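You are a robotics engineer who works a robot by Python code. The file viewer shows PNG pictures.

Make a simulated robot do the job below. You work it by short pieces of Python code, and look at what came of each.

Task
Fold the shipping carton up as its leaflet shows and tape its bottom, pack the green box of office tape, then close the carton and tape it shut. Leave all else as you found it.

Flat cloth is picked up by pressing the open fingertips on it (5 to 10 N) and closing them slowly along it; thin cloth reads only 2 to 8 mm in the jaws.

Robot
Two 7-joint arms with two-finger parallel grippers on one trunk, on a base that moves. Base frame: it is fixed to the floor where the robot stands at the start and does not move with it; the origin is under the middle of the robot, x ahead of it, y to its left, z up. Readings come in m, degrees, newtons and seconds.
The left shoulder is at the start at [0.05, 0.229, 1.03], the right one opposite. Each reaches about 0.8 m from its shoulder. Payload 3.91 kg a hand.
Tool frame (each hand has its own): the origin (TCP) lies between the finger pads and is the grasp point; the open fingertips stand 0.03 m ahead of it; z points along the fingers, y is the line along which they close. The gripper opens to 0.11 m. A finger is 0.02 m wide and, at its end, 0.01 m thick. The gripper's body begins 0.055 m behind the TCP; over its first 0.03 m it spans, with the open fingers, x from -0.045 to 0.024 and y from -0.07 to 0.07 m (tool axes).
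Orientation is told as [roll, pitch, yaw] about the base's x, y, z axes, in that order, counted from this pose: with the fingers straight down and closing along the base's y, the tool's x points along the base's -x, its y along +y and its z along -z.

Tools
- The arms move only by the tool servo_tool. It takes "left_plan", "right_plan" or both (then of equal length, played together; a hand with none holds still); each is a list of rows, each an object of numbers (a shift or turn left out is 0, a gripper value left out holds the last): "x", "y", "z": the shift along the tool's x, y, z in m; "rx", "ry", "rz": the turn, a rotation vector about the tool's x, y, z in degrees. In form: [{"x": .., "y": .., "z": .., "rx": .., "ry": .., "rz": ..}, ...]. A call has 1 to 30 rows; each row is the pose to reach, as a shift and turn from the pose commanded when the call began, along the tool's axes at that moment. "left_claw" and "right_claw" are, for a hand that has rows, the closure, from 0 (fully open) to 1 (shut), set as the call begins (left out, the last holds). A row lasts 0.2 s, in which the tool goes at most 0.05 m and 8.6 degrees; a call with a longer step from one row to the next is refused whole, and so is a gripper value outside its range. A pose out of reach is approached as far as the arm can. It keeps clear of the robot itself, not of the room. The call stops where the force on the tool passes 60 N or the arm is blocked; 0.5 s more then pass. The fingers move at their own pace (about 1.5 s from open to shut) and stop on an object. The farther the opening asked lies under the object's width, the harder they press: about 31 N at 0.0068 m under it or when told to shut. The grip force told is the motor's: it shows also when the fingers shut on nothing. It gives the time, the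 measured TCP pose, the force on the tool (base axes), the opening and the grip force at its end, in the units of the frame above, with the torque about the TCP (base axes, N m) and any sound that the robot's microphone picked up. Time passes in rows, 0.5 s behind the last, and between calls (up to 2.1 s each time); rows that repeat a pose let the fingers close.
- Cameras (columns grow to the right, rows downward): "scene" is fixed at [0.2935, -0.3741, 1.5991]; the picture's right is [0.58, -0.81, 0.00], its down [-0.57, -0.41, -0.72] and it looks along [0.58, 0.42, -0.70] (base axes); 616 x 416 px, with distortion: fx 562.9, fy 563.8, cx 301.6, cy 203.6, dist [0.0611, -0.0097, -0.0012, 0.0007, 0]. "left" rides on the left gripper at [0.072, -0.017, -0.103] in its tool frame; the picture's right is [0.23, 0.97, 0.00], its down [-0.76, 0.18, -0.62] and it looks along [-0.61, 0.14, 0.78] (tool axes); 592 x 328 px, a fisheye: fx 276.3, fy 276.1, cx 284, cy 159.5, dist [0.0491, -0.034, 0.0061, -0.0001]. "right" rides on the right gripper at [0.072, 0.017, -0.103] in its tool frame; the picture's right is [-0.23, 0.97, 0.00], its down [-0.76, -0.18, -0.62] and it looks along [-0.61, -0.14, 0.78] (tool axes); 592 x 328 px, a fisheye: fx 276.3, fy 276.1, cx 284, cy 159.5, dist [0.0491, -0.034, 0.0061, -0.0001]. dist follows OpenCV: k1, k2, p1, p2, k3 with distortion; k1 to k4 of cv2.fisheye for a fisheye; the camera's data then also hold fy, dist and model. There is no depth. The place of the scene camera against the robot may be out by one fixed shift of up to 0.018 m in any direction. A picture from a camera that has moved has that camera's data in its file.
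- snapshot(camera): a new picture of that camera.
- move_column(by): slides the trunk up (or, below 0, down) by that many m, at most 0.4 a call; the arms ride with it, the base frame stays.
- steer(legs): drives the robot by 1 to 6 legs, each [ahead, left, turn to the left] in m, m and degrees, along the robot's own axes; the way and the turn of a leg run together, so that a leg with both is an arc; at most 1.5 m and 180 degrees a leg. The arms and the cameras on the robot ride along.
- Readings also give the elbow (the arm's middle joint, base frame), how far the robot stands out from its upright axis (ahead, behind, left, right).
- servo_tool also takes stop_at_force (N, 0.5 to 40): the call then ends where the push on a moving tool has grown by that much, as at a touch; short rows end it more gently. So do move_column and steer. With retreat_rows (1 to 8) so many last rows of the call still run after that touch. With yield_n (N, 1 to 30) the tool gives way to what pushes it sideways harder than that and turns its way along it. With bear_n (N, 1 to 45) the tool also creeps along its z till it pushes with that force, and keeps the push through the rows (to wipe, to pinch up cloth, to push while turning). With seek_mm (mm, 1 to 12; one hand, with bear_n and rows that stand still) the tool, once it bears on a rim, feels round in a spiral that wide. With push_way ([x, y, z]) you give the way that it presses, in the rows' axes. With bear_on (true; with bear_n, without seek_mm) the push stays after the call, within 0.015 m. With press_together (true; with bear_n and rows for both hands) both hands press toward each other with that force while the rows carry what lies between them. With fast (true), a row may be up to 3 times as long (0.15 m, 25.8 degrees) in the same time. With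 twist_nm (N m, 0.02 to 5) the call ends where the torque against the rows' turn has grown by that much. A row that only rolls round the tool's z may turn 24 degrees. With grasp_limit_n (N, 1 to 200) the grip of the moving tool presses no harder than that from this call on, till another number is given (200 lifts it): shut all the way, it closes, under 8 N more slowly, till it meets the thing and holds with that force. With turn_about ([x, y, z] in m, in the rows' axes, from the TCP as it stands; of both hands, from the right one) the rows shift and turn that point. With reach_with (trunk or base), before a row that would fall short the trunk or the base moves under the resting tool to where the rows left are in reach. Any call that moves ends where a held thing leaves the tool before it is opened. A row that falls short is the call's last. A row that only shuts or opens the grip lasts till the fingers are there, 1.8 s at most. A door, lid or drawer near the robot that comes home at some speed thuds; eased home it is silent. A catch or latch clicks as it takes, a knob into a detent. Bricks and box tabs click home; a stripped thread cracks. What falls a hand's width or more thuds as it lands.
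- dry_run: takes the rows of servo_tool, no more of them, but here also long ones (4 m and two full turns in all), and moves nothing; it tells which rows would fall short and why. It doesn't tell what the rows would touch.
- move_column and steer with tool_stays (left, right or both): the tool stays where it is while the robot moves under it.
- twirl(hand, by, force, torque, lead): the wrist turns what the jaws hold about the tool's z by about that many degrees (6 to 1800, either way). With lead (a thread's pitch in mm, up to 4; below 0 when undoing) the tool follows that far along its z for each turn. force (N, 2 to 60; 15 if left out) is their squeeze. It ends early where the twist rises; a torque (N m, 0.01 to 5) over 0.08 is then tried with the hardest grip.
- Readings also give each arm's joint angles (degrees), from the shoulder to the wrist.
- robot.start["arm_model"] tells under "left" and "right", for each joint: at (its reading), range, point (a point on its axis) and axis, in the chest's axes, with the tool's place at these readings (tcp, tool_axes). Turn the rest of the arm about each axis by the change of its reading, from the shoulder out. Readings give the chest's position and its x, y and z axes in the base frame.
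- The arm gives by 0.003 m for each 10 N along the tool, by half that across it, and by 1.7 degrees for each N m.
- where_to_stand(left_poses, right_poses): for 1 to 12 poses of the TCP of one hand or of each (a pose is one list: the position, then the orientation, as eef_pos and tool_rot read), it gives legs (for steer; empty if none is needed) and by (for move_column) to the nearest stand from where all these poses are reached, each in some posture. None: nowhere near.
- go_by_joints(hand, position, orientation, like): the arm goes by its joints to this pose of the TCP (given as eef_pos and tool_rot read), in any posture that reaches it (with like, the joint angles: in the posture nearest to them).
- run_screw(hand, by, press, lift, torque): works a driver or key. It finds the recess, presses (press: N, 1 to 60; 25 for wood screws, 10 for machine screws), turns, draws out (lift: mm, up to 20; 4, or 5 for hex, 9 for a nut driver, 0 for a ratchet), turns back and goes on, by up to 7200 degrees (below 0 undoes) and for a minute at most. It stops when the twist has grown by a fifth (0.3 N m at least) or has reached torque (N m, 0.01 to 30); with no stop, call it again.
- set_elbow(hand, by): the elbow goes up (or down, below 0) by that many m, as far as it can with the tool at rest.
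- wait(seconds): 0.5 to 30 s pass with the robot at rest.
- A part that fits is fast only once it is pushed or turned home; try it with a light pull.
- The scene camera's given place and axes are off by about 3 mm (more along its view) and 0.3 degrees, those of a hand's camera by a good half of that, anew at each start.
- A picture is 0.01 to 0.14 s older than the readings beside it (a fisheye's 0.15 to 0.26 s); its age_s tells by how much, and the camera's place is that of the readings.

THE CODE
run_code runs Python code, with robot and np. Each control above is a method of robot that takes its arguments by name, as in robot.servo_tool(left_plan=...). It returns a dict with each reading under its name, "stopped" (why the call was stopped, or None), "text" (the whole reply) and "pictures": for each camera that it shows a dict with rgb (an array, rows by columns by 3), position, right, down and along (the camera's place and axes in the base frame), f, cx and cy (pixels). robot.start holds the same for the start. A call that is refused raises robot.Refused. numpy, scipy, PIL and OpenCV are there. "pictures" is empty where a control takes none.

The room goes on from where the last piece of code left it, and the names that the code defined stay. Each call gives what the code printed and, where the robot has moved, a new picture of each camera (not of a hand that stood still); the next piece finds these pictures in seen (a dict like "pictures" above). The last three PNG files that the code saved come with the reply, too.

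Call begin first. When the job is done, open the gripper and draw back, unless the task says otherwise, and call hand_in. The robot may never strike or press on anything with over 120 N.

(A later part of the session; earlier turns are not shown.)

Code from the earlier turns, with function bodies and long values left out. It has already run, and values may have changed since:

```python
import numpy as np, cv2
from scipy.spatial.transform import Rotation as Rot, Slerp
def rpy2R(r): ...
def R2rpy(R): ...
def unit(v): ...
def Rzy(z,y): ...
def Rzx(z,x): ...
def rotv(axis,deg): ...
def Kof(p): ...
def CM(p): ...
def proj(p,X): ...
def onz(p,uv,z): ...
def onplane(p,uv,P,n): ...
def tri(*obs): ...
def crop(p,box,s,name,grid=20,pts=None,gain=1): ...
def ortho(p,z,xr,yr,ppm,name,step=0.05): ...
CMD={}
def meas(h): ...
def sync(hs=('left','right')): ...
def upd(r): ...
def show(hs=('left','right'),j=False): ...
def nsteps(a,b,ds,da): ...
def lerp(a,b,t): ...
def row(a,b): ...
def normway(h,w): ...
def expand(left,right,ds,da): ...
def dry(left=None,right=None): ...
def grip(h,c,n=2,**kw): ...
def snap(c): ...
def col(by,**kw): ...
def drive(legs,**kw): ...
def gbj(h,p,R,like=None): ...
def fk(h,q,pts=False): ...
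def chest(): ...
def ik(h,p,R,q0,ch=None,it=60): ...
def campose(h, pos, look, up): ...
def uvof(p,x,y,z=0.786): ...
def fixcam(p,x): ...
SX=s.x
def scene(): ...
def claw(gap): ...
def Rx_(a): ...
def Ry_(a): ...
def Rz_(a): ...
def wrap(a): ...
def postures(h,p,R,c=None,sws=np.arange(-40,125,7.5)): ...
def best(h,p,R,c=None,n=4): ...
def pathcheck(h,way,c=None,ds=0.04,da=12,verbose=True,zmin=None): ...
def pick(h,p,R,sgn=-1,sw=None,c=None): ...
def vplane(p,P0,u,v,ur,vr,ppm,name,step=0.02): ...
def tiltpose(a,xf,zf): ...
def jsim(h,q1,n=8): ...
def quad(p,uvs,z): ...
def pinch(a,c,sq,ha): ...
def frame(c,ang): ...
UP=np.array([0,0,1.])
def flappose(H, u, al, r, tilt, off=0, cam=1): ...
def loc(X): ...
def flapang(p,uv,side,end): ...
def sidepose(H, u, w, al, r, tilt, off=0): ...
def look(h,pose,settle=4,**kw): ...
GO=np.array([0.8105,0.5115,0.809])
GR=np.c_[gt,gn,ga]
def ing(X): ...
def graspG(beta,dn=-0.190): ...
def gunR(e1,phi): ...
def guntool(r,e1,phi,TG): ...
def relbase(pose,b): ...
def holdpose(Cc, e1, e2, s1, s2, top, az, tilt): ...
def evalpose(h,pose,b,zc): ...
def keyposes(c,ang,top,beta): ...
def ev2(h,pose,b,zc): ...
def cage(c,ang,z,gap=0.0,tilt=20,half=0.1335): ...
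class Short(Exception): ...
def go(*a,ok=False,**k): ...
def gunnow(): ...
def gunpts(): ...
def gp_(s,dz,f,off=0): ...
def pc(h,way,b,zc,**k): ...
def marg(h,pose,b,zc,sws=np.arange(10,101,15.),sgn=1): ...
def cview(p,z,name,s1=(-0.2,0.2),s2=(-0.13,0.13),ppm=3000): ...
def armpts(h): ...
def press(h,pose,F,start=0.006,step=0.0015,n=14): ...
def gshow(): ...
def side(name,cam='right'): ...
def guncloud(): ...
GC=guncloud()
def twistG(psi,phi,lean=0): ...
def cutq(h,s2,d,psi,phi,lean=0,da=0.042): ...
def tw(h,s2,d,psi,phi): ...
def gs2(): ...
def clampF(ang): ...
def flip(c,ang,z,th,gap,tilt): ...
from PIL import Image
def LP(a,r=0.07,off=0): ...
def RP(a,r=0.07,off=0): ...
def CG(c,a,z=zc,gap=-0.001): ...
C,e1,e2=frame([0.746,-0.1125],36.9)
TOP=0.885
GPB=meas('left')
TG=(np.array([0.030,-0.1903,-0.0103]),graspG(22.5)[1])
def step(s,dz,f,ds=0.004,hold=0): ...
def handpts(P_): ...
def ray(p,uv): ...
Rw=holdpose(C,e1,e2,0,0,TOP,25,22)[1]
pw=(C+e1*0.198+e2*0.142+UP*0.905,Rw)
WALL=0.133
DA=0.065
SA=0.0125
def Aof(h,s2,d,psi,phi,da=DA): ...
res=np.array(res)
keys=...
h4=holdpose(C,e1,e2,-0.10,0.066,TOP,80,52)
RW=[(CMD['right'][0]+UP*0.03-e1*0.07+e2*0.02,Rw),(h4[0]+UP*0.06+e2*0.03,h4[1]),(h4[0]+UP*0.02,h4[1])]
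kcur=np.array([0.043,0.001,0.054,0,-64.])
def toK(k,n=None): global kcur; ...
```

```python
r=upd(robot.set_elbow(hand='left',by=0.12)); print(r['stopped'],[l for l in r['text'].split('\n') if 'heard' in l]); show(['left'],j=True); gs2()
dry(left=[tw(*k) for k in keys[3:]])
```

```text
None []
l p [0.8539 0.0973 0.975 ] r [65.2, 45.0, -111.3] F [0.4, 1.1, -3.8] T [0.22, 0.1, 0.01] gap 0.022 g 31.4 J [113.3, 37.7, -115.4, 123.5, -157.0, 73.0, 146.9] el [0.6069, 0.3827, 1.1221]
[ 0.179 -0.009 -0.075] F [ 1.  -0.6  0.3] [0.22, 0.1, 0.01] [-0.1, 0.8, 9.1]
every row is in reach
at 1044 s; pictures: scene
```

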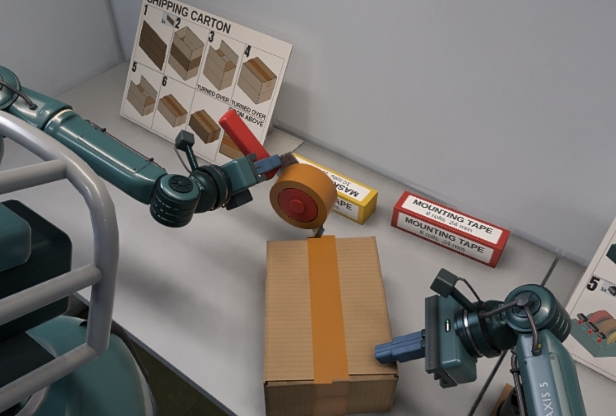

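```python
for k in [keys[3],keys[4],(0.045,-0.022,0.082,88,-6),(0.045,-0.022,0.082,88,1),(0.045,-0.022,0.082,88,8),(0.045,-0.022,0.082,88,14),(0.045,-0.022,0.082,88,20)]:
    r,F=toK(k)
    if np.linalg.norm(F)>5 or 'snap' in r['text']: break
show(j=True)
```

```text
[  0.046  -0.018   0.08   80.    -28.   ] [ 0.179 -0.018 -0.08 ] F [1.  0.5 0.6] [0.15, 0.12, 0.04] [0.7, 0.2, 9.8]
[  0.045  -0.022   0.082  87.    -14.   ] [ 0.175 -0.022 -0.084] F [-0.4 -0.  -0.4] [0.11, 0.13, -0.01] [-1.0, -0.7, 9.5]
[ 0.045 -0.022  0.082 88.    -6.   ] [ 0.177 -0.022 -0.083] F [ 0.5 -0.3  0. ] [0.1, 0.09, 0.0] [0.1, 0.3, 9.4]
[ 0.045 -0.022  0.082 88.     1.   ] [ 0.178 -0.021 -0.083] F [ 0.1  1.1 -0.2] [0.01, 0.1, 0.01] [0.6, -0.4, 8.3]
>> ['heard: snap']
[ 0.045 -0.022  0.082 88.     8.   ] [ 0.178 -0.021 -0.085] F [ 0.6 -0.7  0.3] [-0.01, 0.08, 0.0] [-0.2, -0.1, 9.3]
l p [ 0.8996 -0.0406  0.9845] r [-20.0, 66.1, -163.7] F [0.1, 0.9, -3.8] T [-0.01, 0.08, 0.0] gap 0.022 g 30.9 J [111.6, -13.7, -114.8, 65.0, -120.3, 99.8, 103.2] el [0.6443, 0.1187, 1.1281]
r p [ 0.717  -0.2464  0.9113] r [0.2, 52.1, -63.3] F [-0.2, -0.1, 9.3] T [0.13, 0.07, -0.02] gap 0.0003 g 1.2 J [76.9, 62.7, -72.9, 94.5, -43.4, 90.7, -83.2] el [0.5175, -0.5152, 0.9974]
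at 1051 s; pictures: scene, left
```

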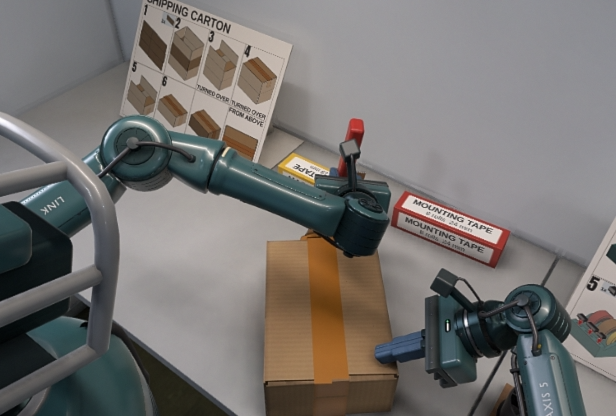

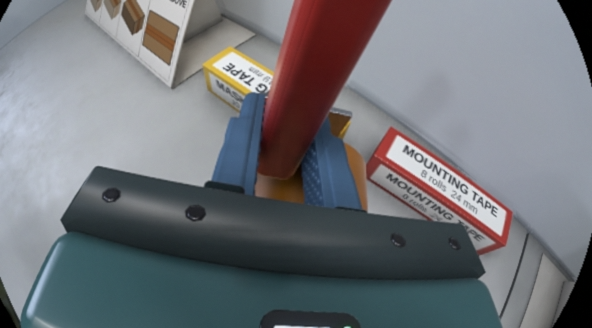

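```python
kw=[(0.057,-0.028,0.068,87,2),(0.062,-0.06,0.03,72,-8),(0.06,-0.14,-0.01,35,-10),(0.04,-0.21,-0.04,5,-6)]
for k in kw:
    P_=tw(*k); G=twistG(k[3],k[4]); o=C+e1*(WALL+k[0])+e2*k[1]+UP*(TOP-k[2]); X=GC@G.T+o
    print(k,np.round(cutq(k[0],k[1]-SA,k[2],k[3],k[4],da=DA)[0],3),'minz %.3f'%X[:,2].min(),'maxx %.3f'%X[:,0].max(),np.round(P_[0],3))
r=dry(left=[tw(*k) for k in kw])
if 'every row' in r['text']:
    for k in kw:
        r,F=toK(k,n=max(4,int(np.abs(np.array(k[3:])-kcur[3:]).max()/4)))
        if np.linalg.norm(F)>4: break
show(j=True)
```

```text
(0.057, -0.028, 0.068, 87, 2) 0.027 minz 0.805 maxx 0.967 [ 0.893 -0.012  1.006]
(0.062, -0.06, 0.03, 72, -8) 0.028 minz 0.843 maxx 0.921 [0.857 0.046 1.048]
(0.06, -0.14, -0.01, 35, -10) 0.035 minz 0.883 maxx 0.846 [0.808 0.122 1.088]
(0.04, -0.21, -0.04, 5, -6) 0.044 minz 0.913 maxx 0.784 [0.744 0.16  1.117]
every row is in reach
[ 0.057 -0.028  0.068 87.     2.   ] [ 0.191 -0.028 -0.069] F [ 0.5 -0.4  0.2] [0.03, 0.09, 0.04] [0.6, -0.1, 8.8]
[ 0.062 -0.06   0.03  72.    -8.   ] [ 0.194 -0.061 -0.032] F [-0.2  0.3 -0.6] [0.13, 0.14, 0.01] [0.4, -0.4, 9.7]
[  0.06  -0.14  -0.01  35.   -10.  ] [ 0.194 -0.139  0.009] F [-0.  -0.3 -0.3] [0.14, 0.01, -0.03] [1.0, 0.0, 9.2]
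[ 0.04 -0.21 -0.04  5.   -6.  ] [ 0.172 -0.208  0.039] F [0.3 0.4 0. ] [0.11, -0.02, -0.03] [0.4, -0.6, 9.9]
l p [0.7445 0.1594 1.1159] r [15.9, 66.9, 146.1] F [0.5, -0.1, -4.1] T [0.11, -0.02, -0.03] gap 0.022 g 30.7 J [130.7, 75.8, -100.9, 123.8, -66.0, 40.0, 7.5] el [0.4446, 0.5093, 1.0872]
r p [ 0.7169 -0.2463  0.9113] r [0.2, 52.1, -63.3] F [0.4, -0.6, 9.9] T [0.15, 0.07, 0.04] gap 0.0003 g 1.5 J [76.8, 62.7, -72.9, 94.5, -43.5, 90.6, -83.4] el [0.5158, -0.5123, 0.9978]
at 1058 s; pictures: scene, left
```

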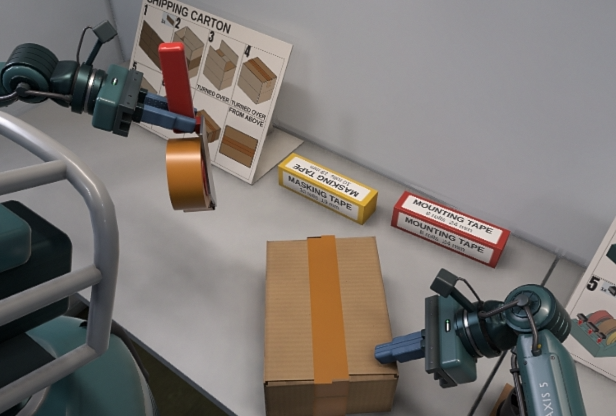

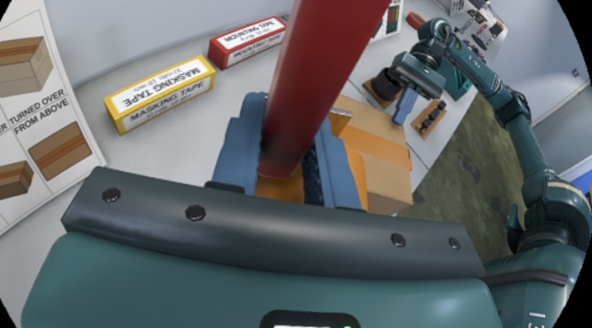

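```python
W=[(meas('right')[0]+UP*0.05,CMD['right'][1]),(pw[0]+UP*0.04-e1*0.08,Rw),pw]
r=dry(right=W)
PR4=look('right',W,ds=0.02)
crop(PR4,(20,100,240,240),5,'b.png',gain=1.6)
vplane(PR4,C+e1*0.133+UP*TOP,-e2,UP,(-0.1,0.1),(-0.11,0.01),5000,'w.png',0.01)
```

```text
every row is in reach
at 1063 s; pictures: scene, right, b.png, w.png
```

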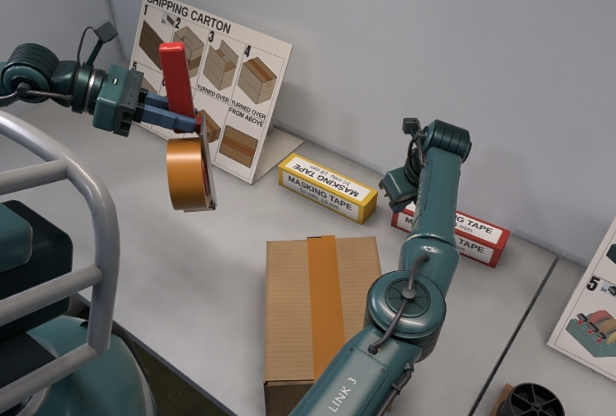

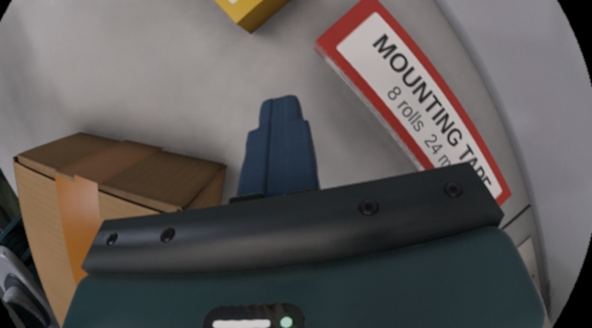

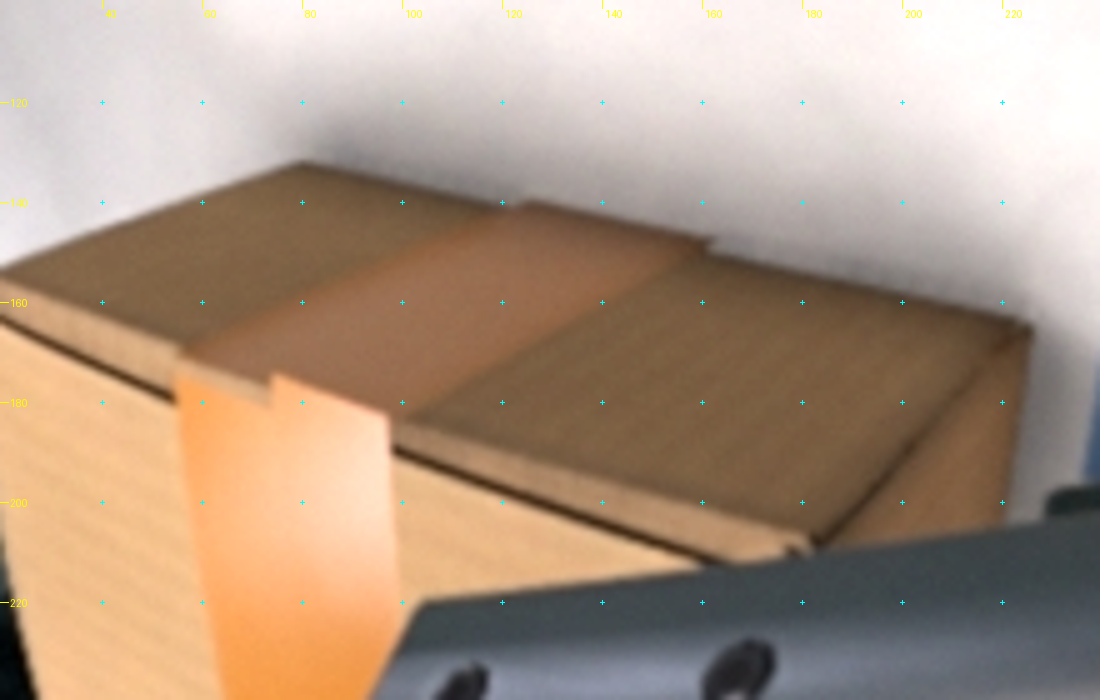

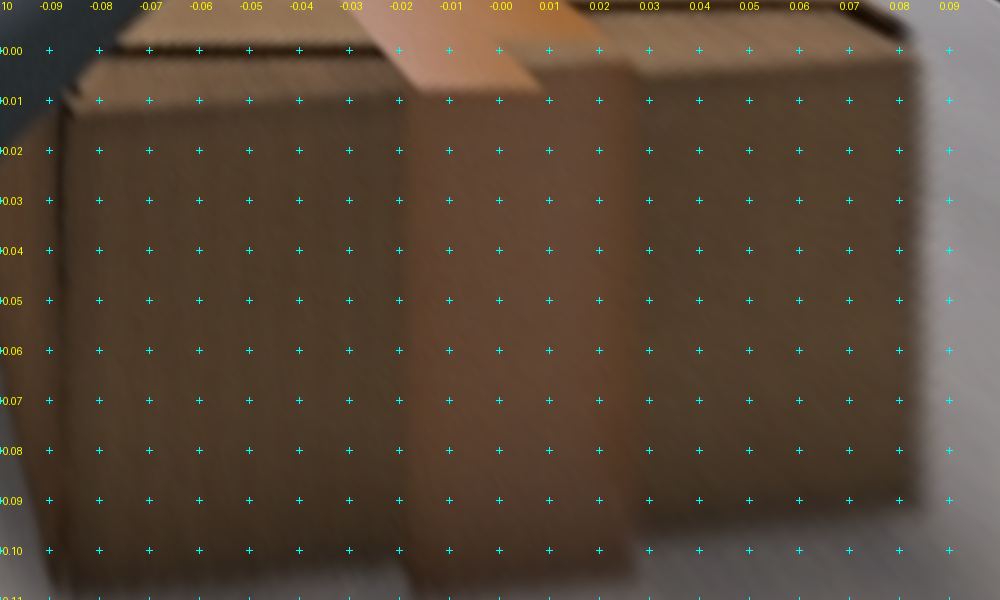

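```python
go(right=[(pw[0]+UP*0.04-e1*0.08,Rw),(np.array([0.74,-0.30,1.03]),holdpose(C,e1,e2,0,0,TOP,57,40)[1])],ds=0.025,q=True)
col(0.12,tool_stays='both')
up1=(GPB[0]+UP*0.12,GPB[1])
cur=CMD['left']; Rd=Rot.from_matrix(up1[1].T@cur[1])
mid=(np.array([0.78,0.30,1.03]),(Rot.from_matrix(up1[1])*Rot.from_rotvec(Rd.as_rotvec()*0.5)).as_matrix())
def gpts(P_):
    G=P_[1]@TG[1].T; o=P_[0]-G@TG[0]; X=np.vstack([GC,[[0.03,-0.285,0]]])@G.T+o; return X
seq=[cur,mid,up1]
for a,b in zip(seq[:-1],seq[1:]):
    sl=Slerp([0,1],Rot.from_matrix([a[1],b[1]]))
    for u in (0,0.33,0.66,1):
        X=gpts((a[0]+(b[0]-a[0])*u,sl(u).as_matrix())); print(np.round(X.min(0),3),np.round(X.max(0),3))
dry(left=[mid,up1,(GPB[0],GPB[1])]); show(j=True)
```

```text
l p [0.7462 0.1591 1.1162] r [15.1, 66.4, 145.5] F [-0.2, 0.1, -5.0] T [0.12, -0.07, 0.01] gap 0.022 g 31.7
r p [ 0.7423 -0.299   1.0273] r [0.4, 39.9, -85.9] F [0.5, -0.1, -0.5] T [-0.03, -0.03, 0.0] gap 0.0003 g 0.8
chest [0.3155, -0.0149, 1.1455]
[0.668 0.072 0.912] [0.786 0.186 1.21 ]
[0.667 0.142 0.882] [0.784 0.279 1.177]
[0.67  0.204 0.867] [0.796 0.37  1.137]
[0.676 0.232 0.863] [0.809 0.456 1.09 ]
[0.676 0.232 0.863] [0.809 0.456 1.09 ]
[0.685 0.224 0.869] [0.817 0.491 1.039]
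[0.698 0.221 0.883] [0.822 0.514 0.985]
[0.715 0.226 0.9  ] [0.825 0.524 0.961]
every row is in reach
l p [0.7462 0.1591 1.1162] r [15.1, 66.4, 145.5] F [-0.2, 0.1, -5.0] T [0.12, -0.07, 0.01] gap 0.022 g 31.7 J [121.9, 81.2, -114.1, 132.2, -81.2, 25.1, 6.1] el [0.4301, 0.5146, 1.1716]
r p [ 0.7423 -0.299   1.0273] r [0.4, 39.9, -85.9] F [0.5, -0.1, -0.5] T [-0.03, -0.03, 0.0] gap 0.0003 g 0.8 J [85.2, 72.2, -79.5, 99.5, -53.7, 80.3, -68.5] el [0.4725, -0.5361, 1.1392]
at 1069 s; pictures: scene, right
```

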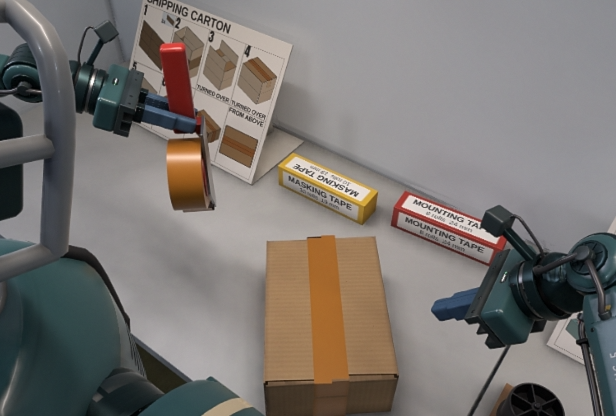

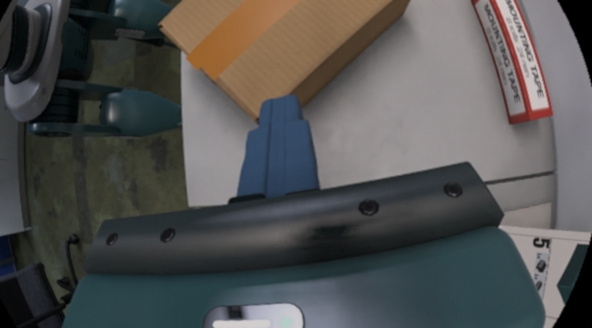

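```python
go(left=[mid,up1],ds=0.02,da=5,hold=1)
go(left=(GPB[0]+UP*0.018,GPB[1]),ds=0.012,hold=3)
S=scene(); crop(S,(60,120,260,250),5,'c.png',pts=[GO+GR@np.array([0,0,-0.026]),GO+GR@np.array([0.059,-0.1058,-0.026])])
r=go(left=(GPB[0]-UP*0.003,GPB[1]),ds=0.002,hold=1,stop_at_force=3)
print(r['stopped']); show(j=True)
```

```text
l p [0.8088 0.318  0.9385] r [0.0, -21.9, 98.7] F [-0.5, -0.1, -5.0] T [-0.26, -0.14, -0.02] gap 0.022 g 30.8
l p [0.8079 0.3191 0.838 ] r [0.0, -21.9, 98.7] F [-0.5, 0.4, -3.9] T [-0.29, -0.17, 0.01] gap 0.022 g 31.1
l p [0.8104 0.3184 0.8199] r [0.0, -22.6, 98.5] F [0.3, 0.6, -0.6] T [-0.09, -0.06, -0.05] gap 0.022 g 30.7
STOPPED stopped in row 11 (left hand): the force on the tool changed by as much as was asked; the commanded pose now lies on the row's line, as far along as the tool got
stopped in row 11 (left hand): the force on the tool changed by as much as was asked; the commanded pose now lies on the row's line, as far along as the tool got
l p [0.8104 0.3184 0.8199] r [0.0, -22.6, 98.5] F [0.3, 0.6, -0.6] T [-0.09, -0.06, -0.05] gap 0.022 g 30.7 J [92.8, 40.7, -124.3, 83.9, -98.5, 76.1, -34.4] el [0.6156, 0.3984, 1.1518]
r p [ 0.7427 -0.2979  1.028 ] r [0.4, 39.9, -85.9] F [-0.4, 0.2, 0.0] T [0.02, -0.01, 0.01] gap 0.0003 g 1.5 J [84.8, 72.3, -79.7, 99.6, -53.9, 79.7, -68.9] el [0.4745, -0.538, 1.1446]
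STOPPED stopped in row 11 (left hand): the force on the tool changed by as much as was asked; the commanded pose now lies on the row's line, as far along as the tool got
at 1079 s; pictures: scene, left, c.png
```

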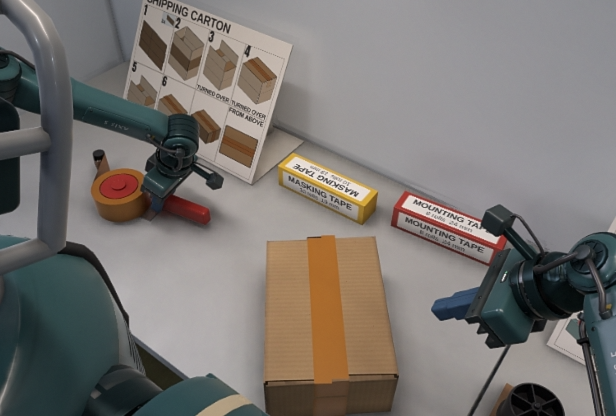

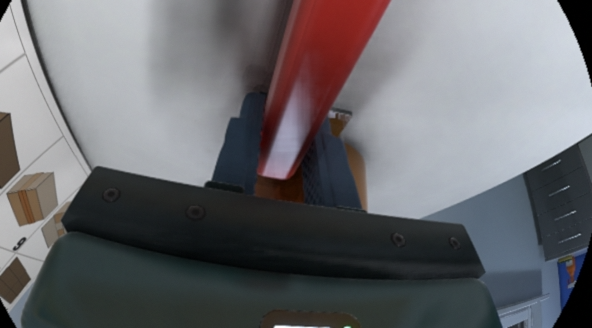

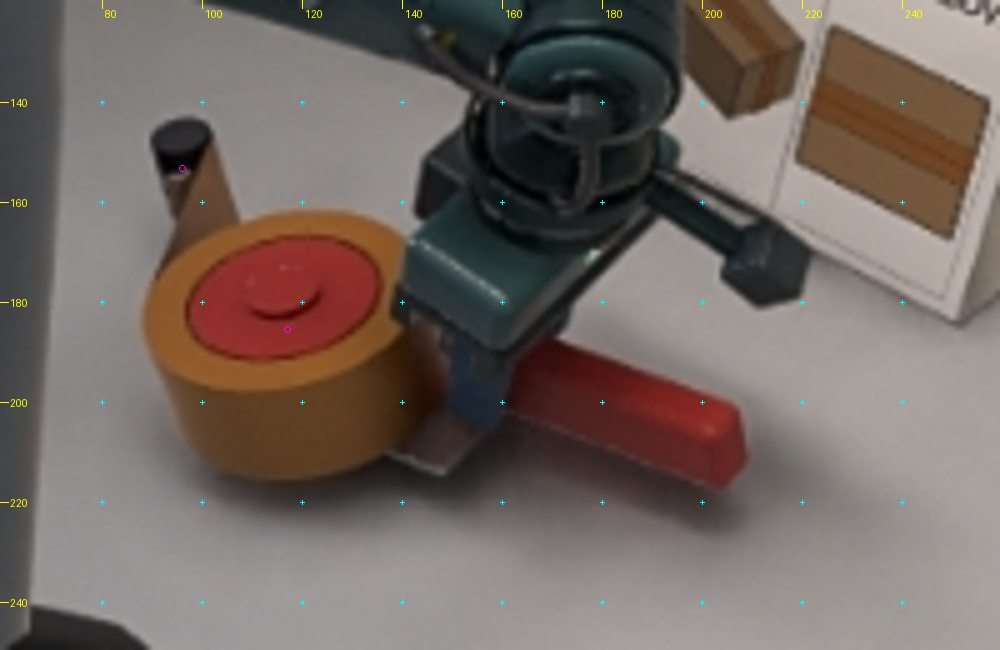

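```python
grip('left',claw(0.038),4)
p,R=CMD['left']
go(left=(p-0.07*R[:,2],R),ds=0.01,hold=1)
go(left=(p-0.07*R[:,2]+UP*0.10+np.array([-0.02,-0.10,0]),R),ds=0.025,hold=3,lc=0)
S=scene()
S0=fixcam(robot.start['pictures']['scene'],SX) if 'pictures' in robot.start else None
a=np.array(Image.fromarray(S0['rgb']).resize((924,624),Image.LANCZOS)); b=np.array(Image.fromarray(S['rgb']).resize((924,624),Image.LANCZOS))
Image.fromarray(np.vstack([a,b])).save('cmp.png')
```

```text
l p [0.8108 0.3185 0.8201] r [0.2, -22.0, 98.6] F [0.6, 0.8, -0.3] T [-0.01, -0.03, -0.06] gap 0.0379 g 0.1
l p [0.8142 0.2927 0.8865] r [0.2, -22.0, 98.6] F [0.3, 0.2, 0.9] T [0.02, 0.0, 0.02] gap 0.0379 g 0.2
l p [0.7937 0.1913 0.9854] r [-0.2, -22.2, 98.7] F [1.1, -0.5, -0.5] T [-0.02, 0.03, -0.03] gap 0.1099 g 0.1
at 1084 s; pictures: scene, left, cmp.png
```

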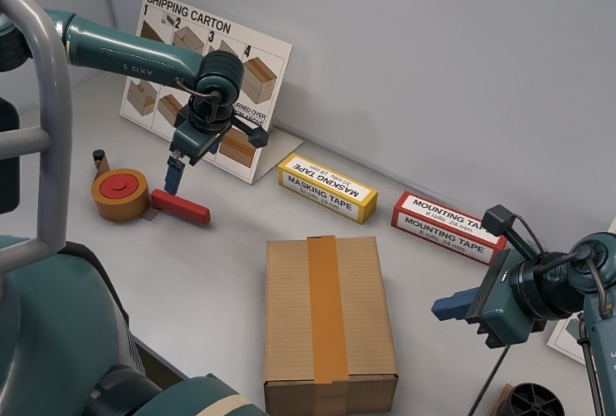

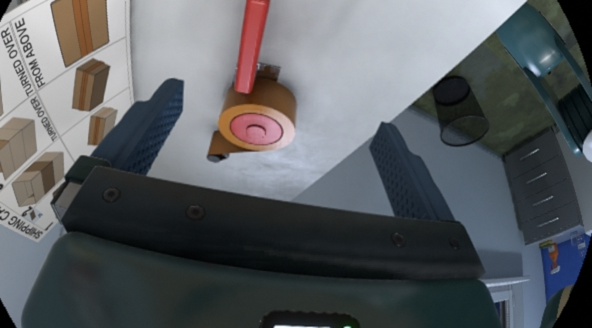

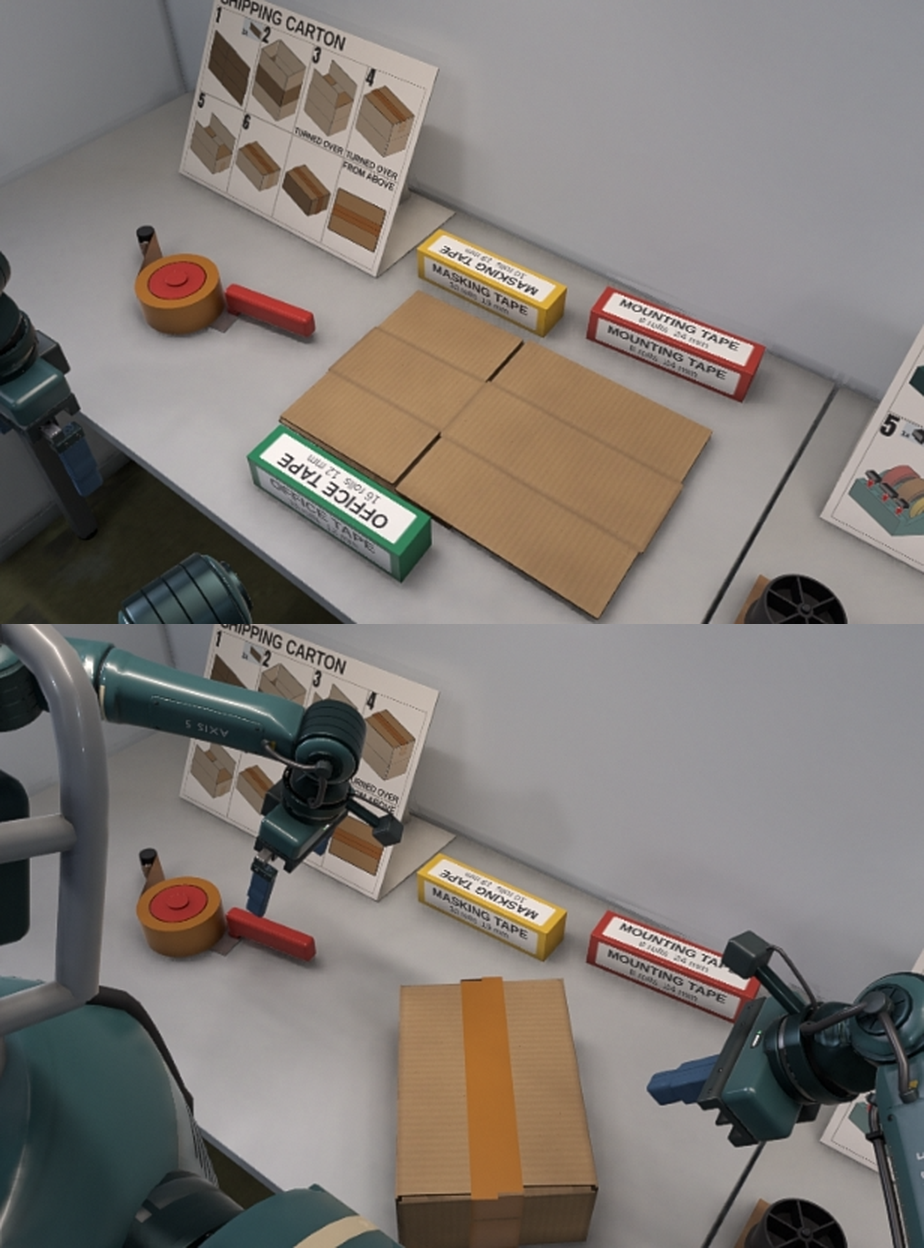

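```python
go(right=(CMD['right'][0]+UP*0.02,None),rc=0,hold=4,q=True,grasp_limit_n=200)
drive([[-0.12,0,0]])
Rn=holdpose(C,e1,e2,0,0,TOP,0,35)[1]
pn=(C-e1*0.20+UP*0.90,Rn)
print(np.round(handpts(pn),3))
show(j=True)
S=scene(); vplane(S,C-e1*0.132+UP*TOP,e2,UP,(-0.1,0.1),(-0.11,0.01),5000,'w.png',0.01)
crop(S,(250,360,410,416),7,'c.png',gain=1.6)
```

```text
l p [0.6735 0.1927 0.9856] r [-0.1, -22.2, 98.6] F [-0.4, 0.2, 0.0] T [-0.01, -0.01, -0.01] gap 0.1099 g 0.1
r p [ 0.6213 -0.2988  1.0481] r [0.5, 39.9, -86.0] F [0.0, 0.4, -0.2] T [0.03, 0.02, 0.0] gap 0.11 g 0.0
base [0.1912, -0.0161, -0.9]
[[ 0.489 -0.218  0.919]
 [ 0.46  -0.24   0.972]
 [ 0.573 -0.33   0.919]
 [ 0.544 -0.352  0.972]
 [ 0.535 -0.184  0.959]
 [ 0.505 -0.206  1.012]
 [ 0.619 -0.296  0.959]
 [ 0.589 -0.318  1.012]
 [ 0.6   -0.222  0.875]
 [ 0.596 -0.246  1.026]
 [ 0.494 -0.301  1.064]]
l p [0.6735 0.1927 0.9856] r [-0.1, -22.2, 98.6] F [-0.4, 0.2, 0.0] T [-0.01, -0.01, -0.01] gap 0.1099 g 0.1 J [108.5, 31.3, -114.0, 93.2, -83.6, 95.9, -23.4] el [0.5102, 0.3529, 1.2299]
r p [ 0.6213 -0.2988  1.0481] r [0.5, 39.9, -86.0] F [0.0, 0.4, -0.2] T [0.03, 0.02, 0.0] gap 0.11 g 0.0 J [86.4, 71.9, -78.3, 99.0, -53.2, 82.1, -67.2] el [0.3522, -0.5345, 1.1486]
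at 1087 s; pictures: scene, right, left, w.png, c.png
```

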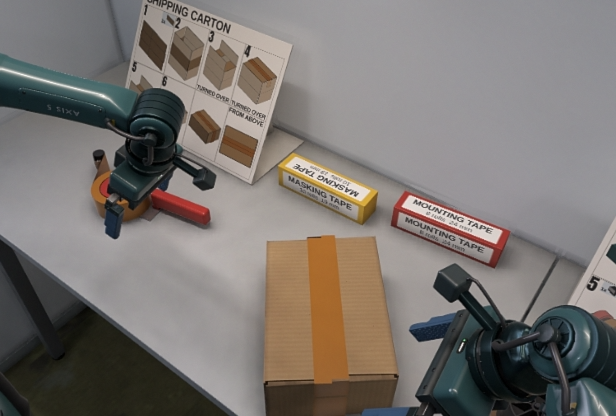

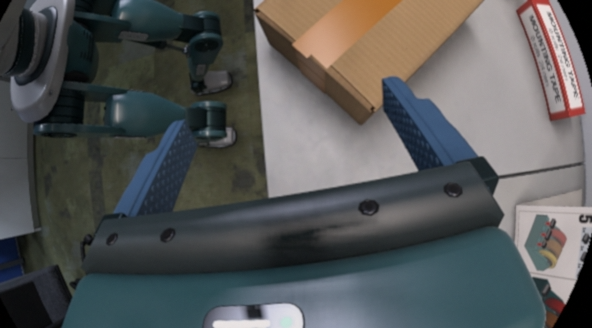

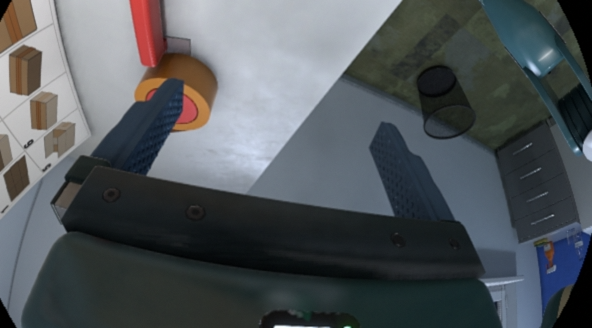

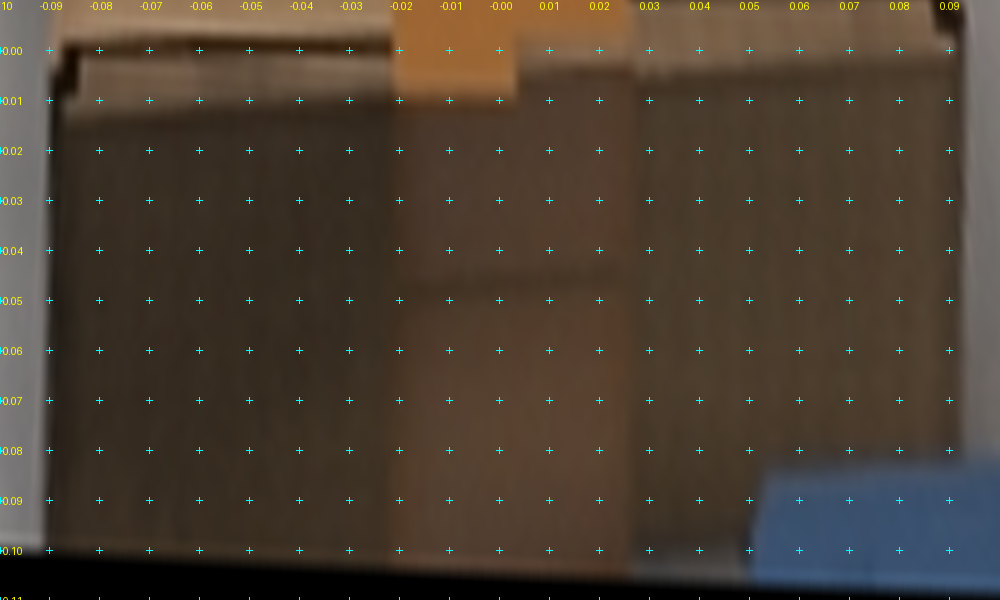

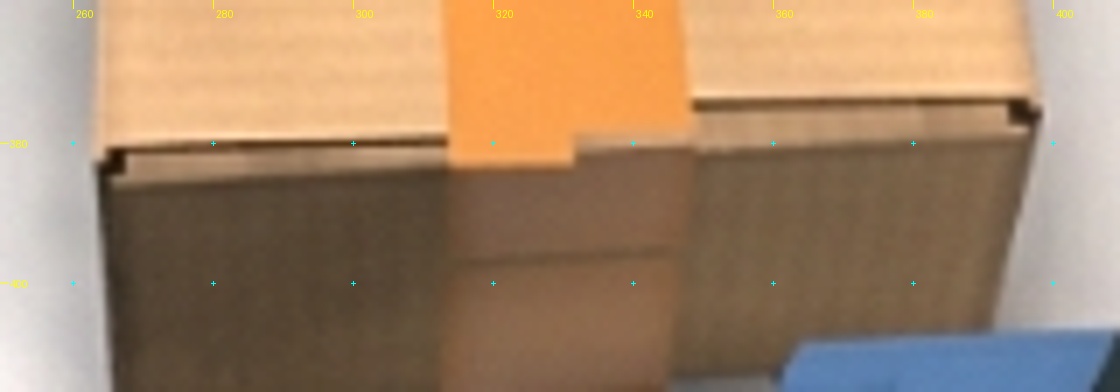

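```python
go(left=(CMD['left'][0]+UP*0.04,None),q=True)
drive([[-0.13,0,0]])
S1=scene()
r=upd(robot.wait(seconds=20)); print([l for l in r['text'].split('\n') if 'heard' in l])
S2=scene()
Image.fromarray(S2['rgb']).resize((1232,832),Image.LANCZOS).save('s.png')
cview(S2,TOP,'c.png',s1=(-0.17,0.17),s2=(-0.12,0.12))
d=np.abs(cv2.GaussianBlur(S1['rgb'].astype(float),(0,0),1.5)-cv2.GaussianBlur(S2['rgb'].astype(float),(0,0),1.5)).max(2); print('change on carton',d[230:416,260:400].max())
show()
```

```text
l p [0.5458 0.1955 1.0263] r [-0.1, -22.2, 98.7] F [0.5, -0.1, 0.6] T [0.02, -0.03, -0.02] gap 0.1099 g 0.1
r p [ 0.4932 -0.2965  1.0469] r [0.5, 39.9, -85.9] F [-0.4, 0.1, -0.5] T [-0.04, 0.01, 0.0] gap 0.11 g 0.2
base [0.0644, -0.0116, -0.8]
[]
change on carton 9.9786096116149
l p [0.5455 0.1954 1.0261] r [0.1, -22.2, 98.7] F [0.5, -0.3, 0.0] T [-0.03, -0.03, 0.02] gap 0.1099 g 0.0
r p [ 0.4929 -0.2965  1.0467] r [0.4, 39.9, -85.9] F [0.4, 0.2, 0.9] T [0.02, -0.02, -0.01] gap 0.11 g 0.1
at 1109 s; pictures: scene, right, left, s.png, c.png
```

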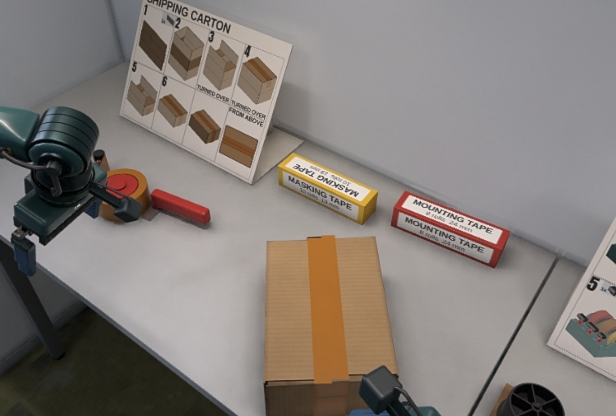

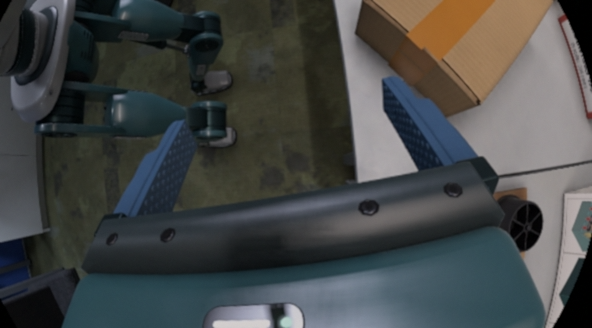

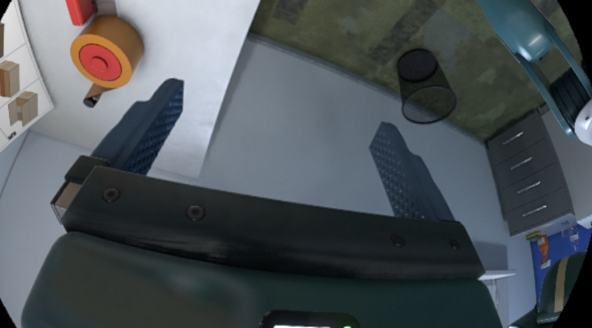

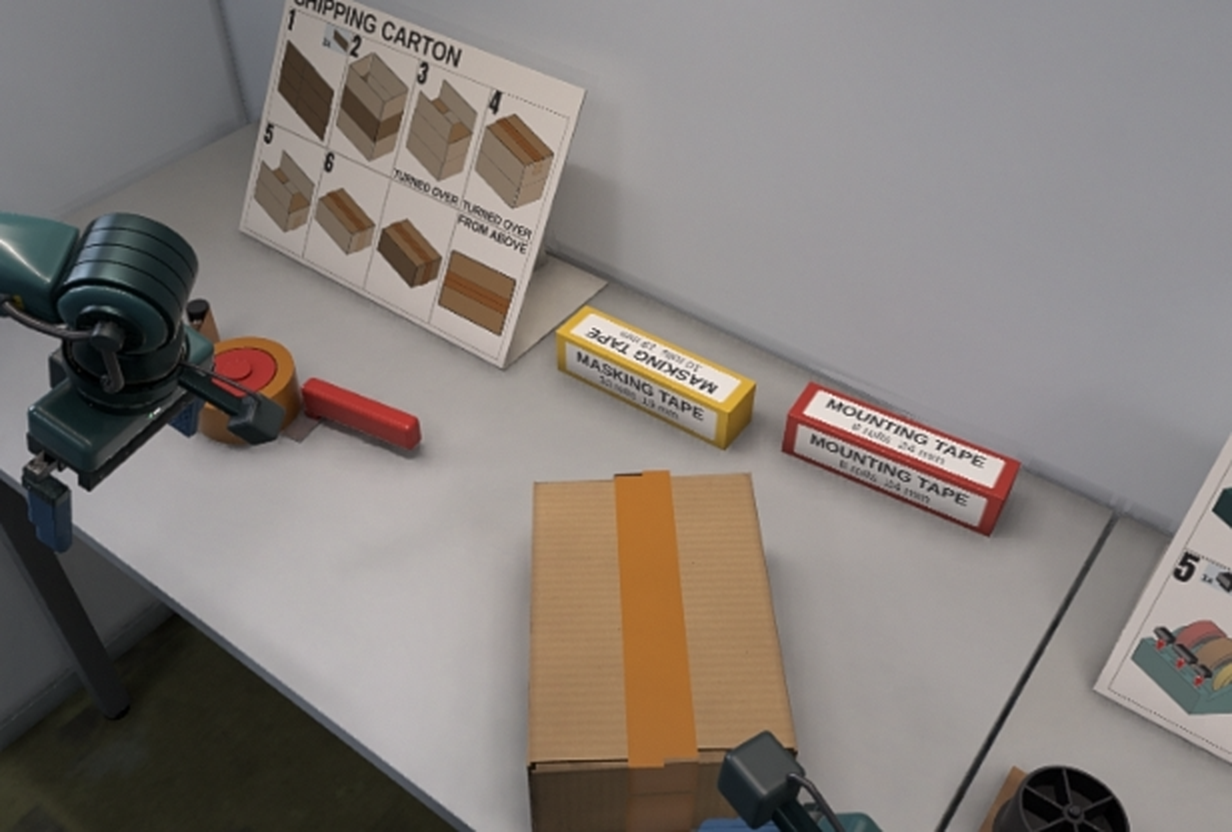

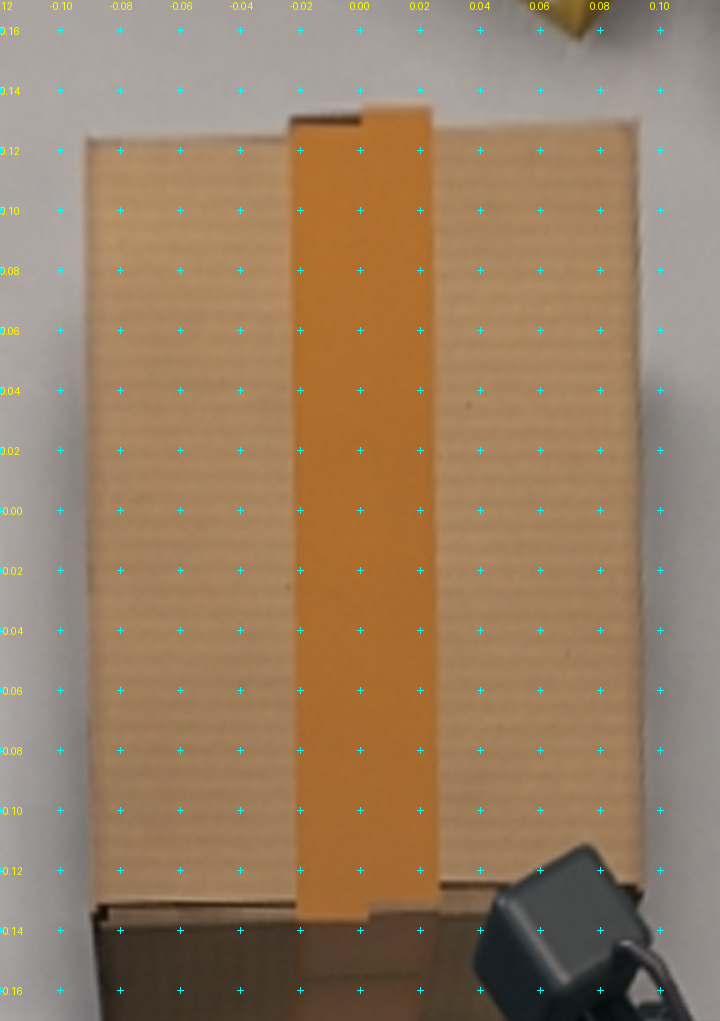

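Request:
hand_in()

```text
Handed in.
```

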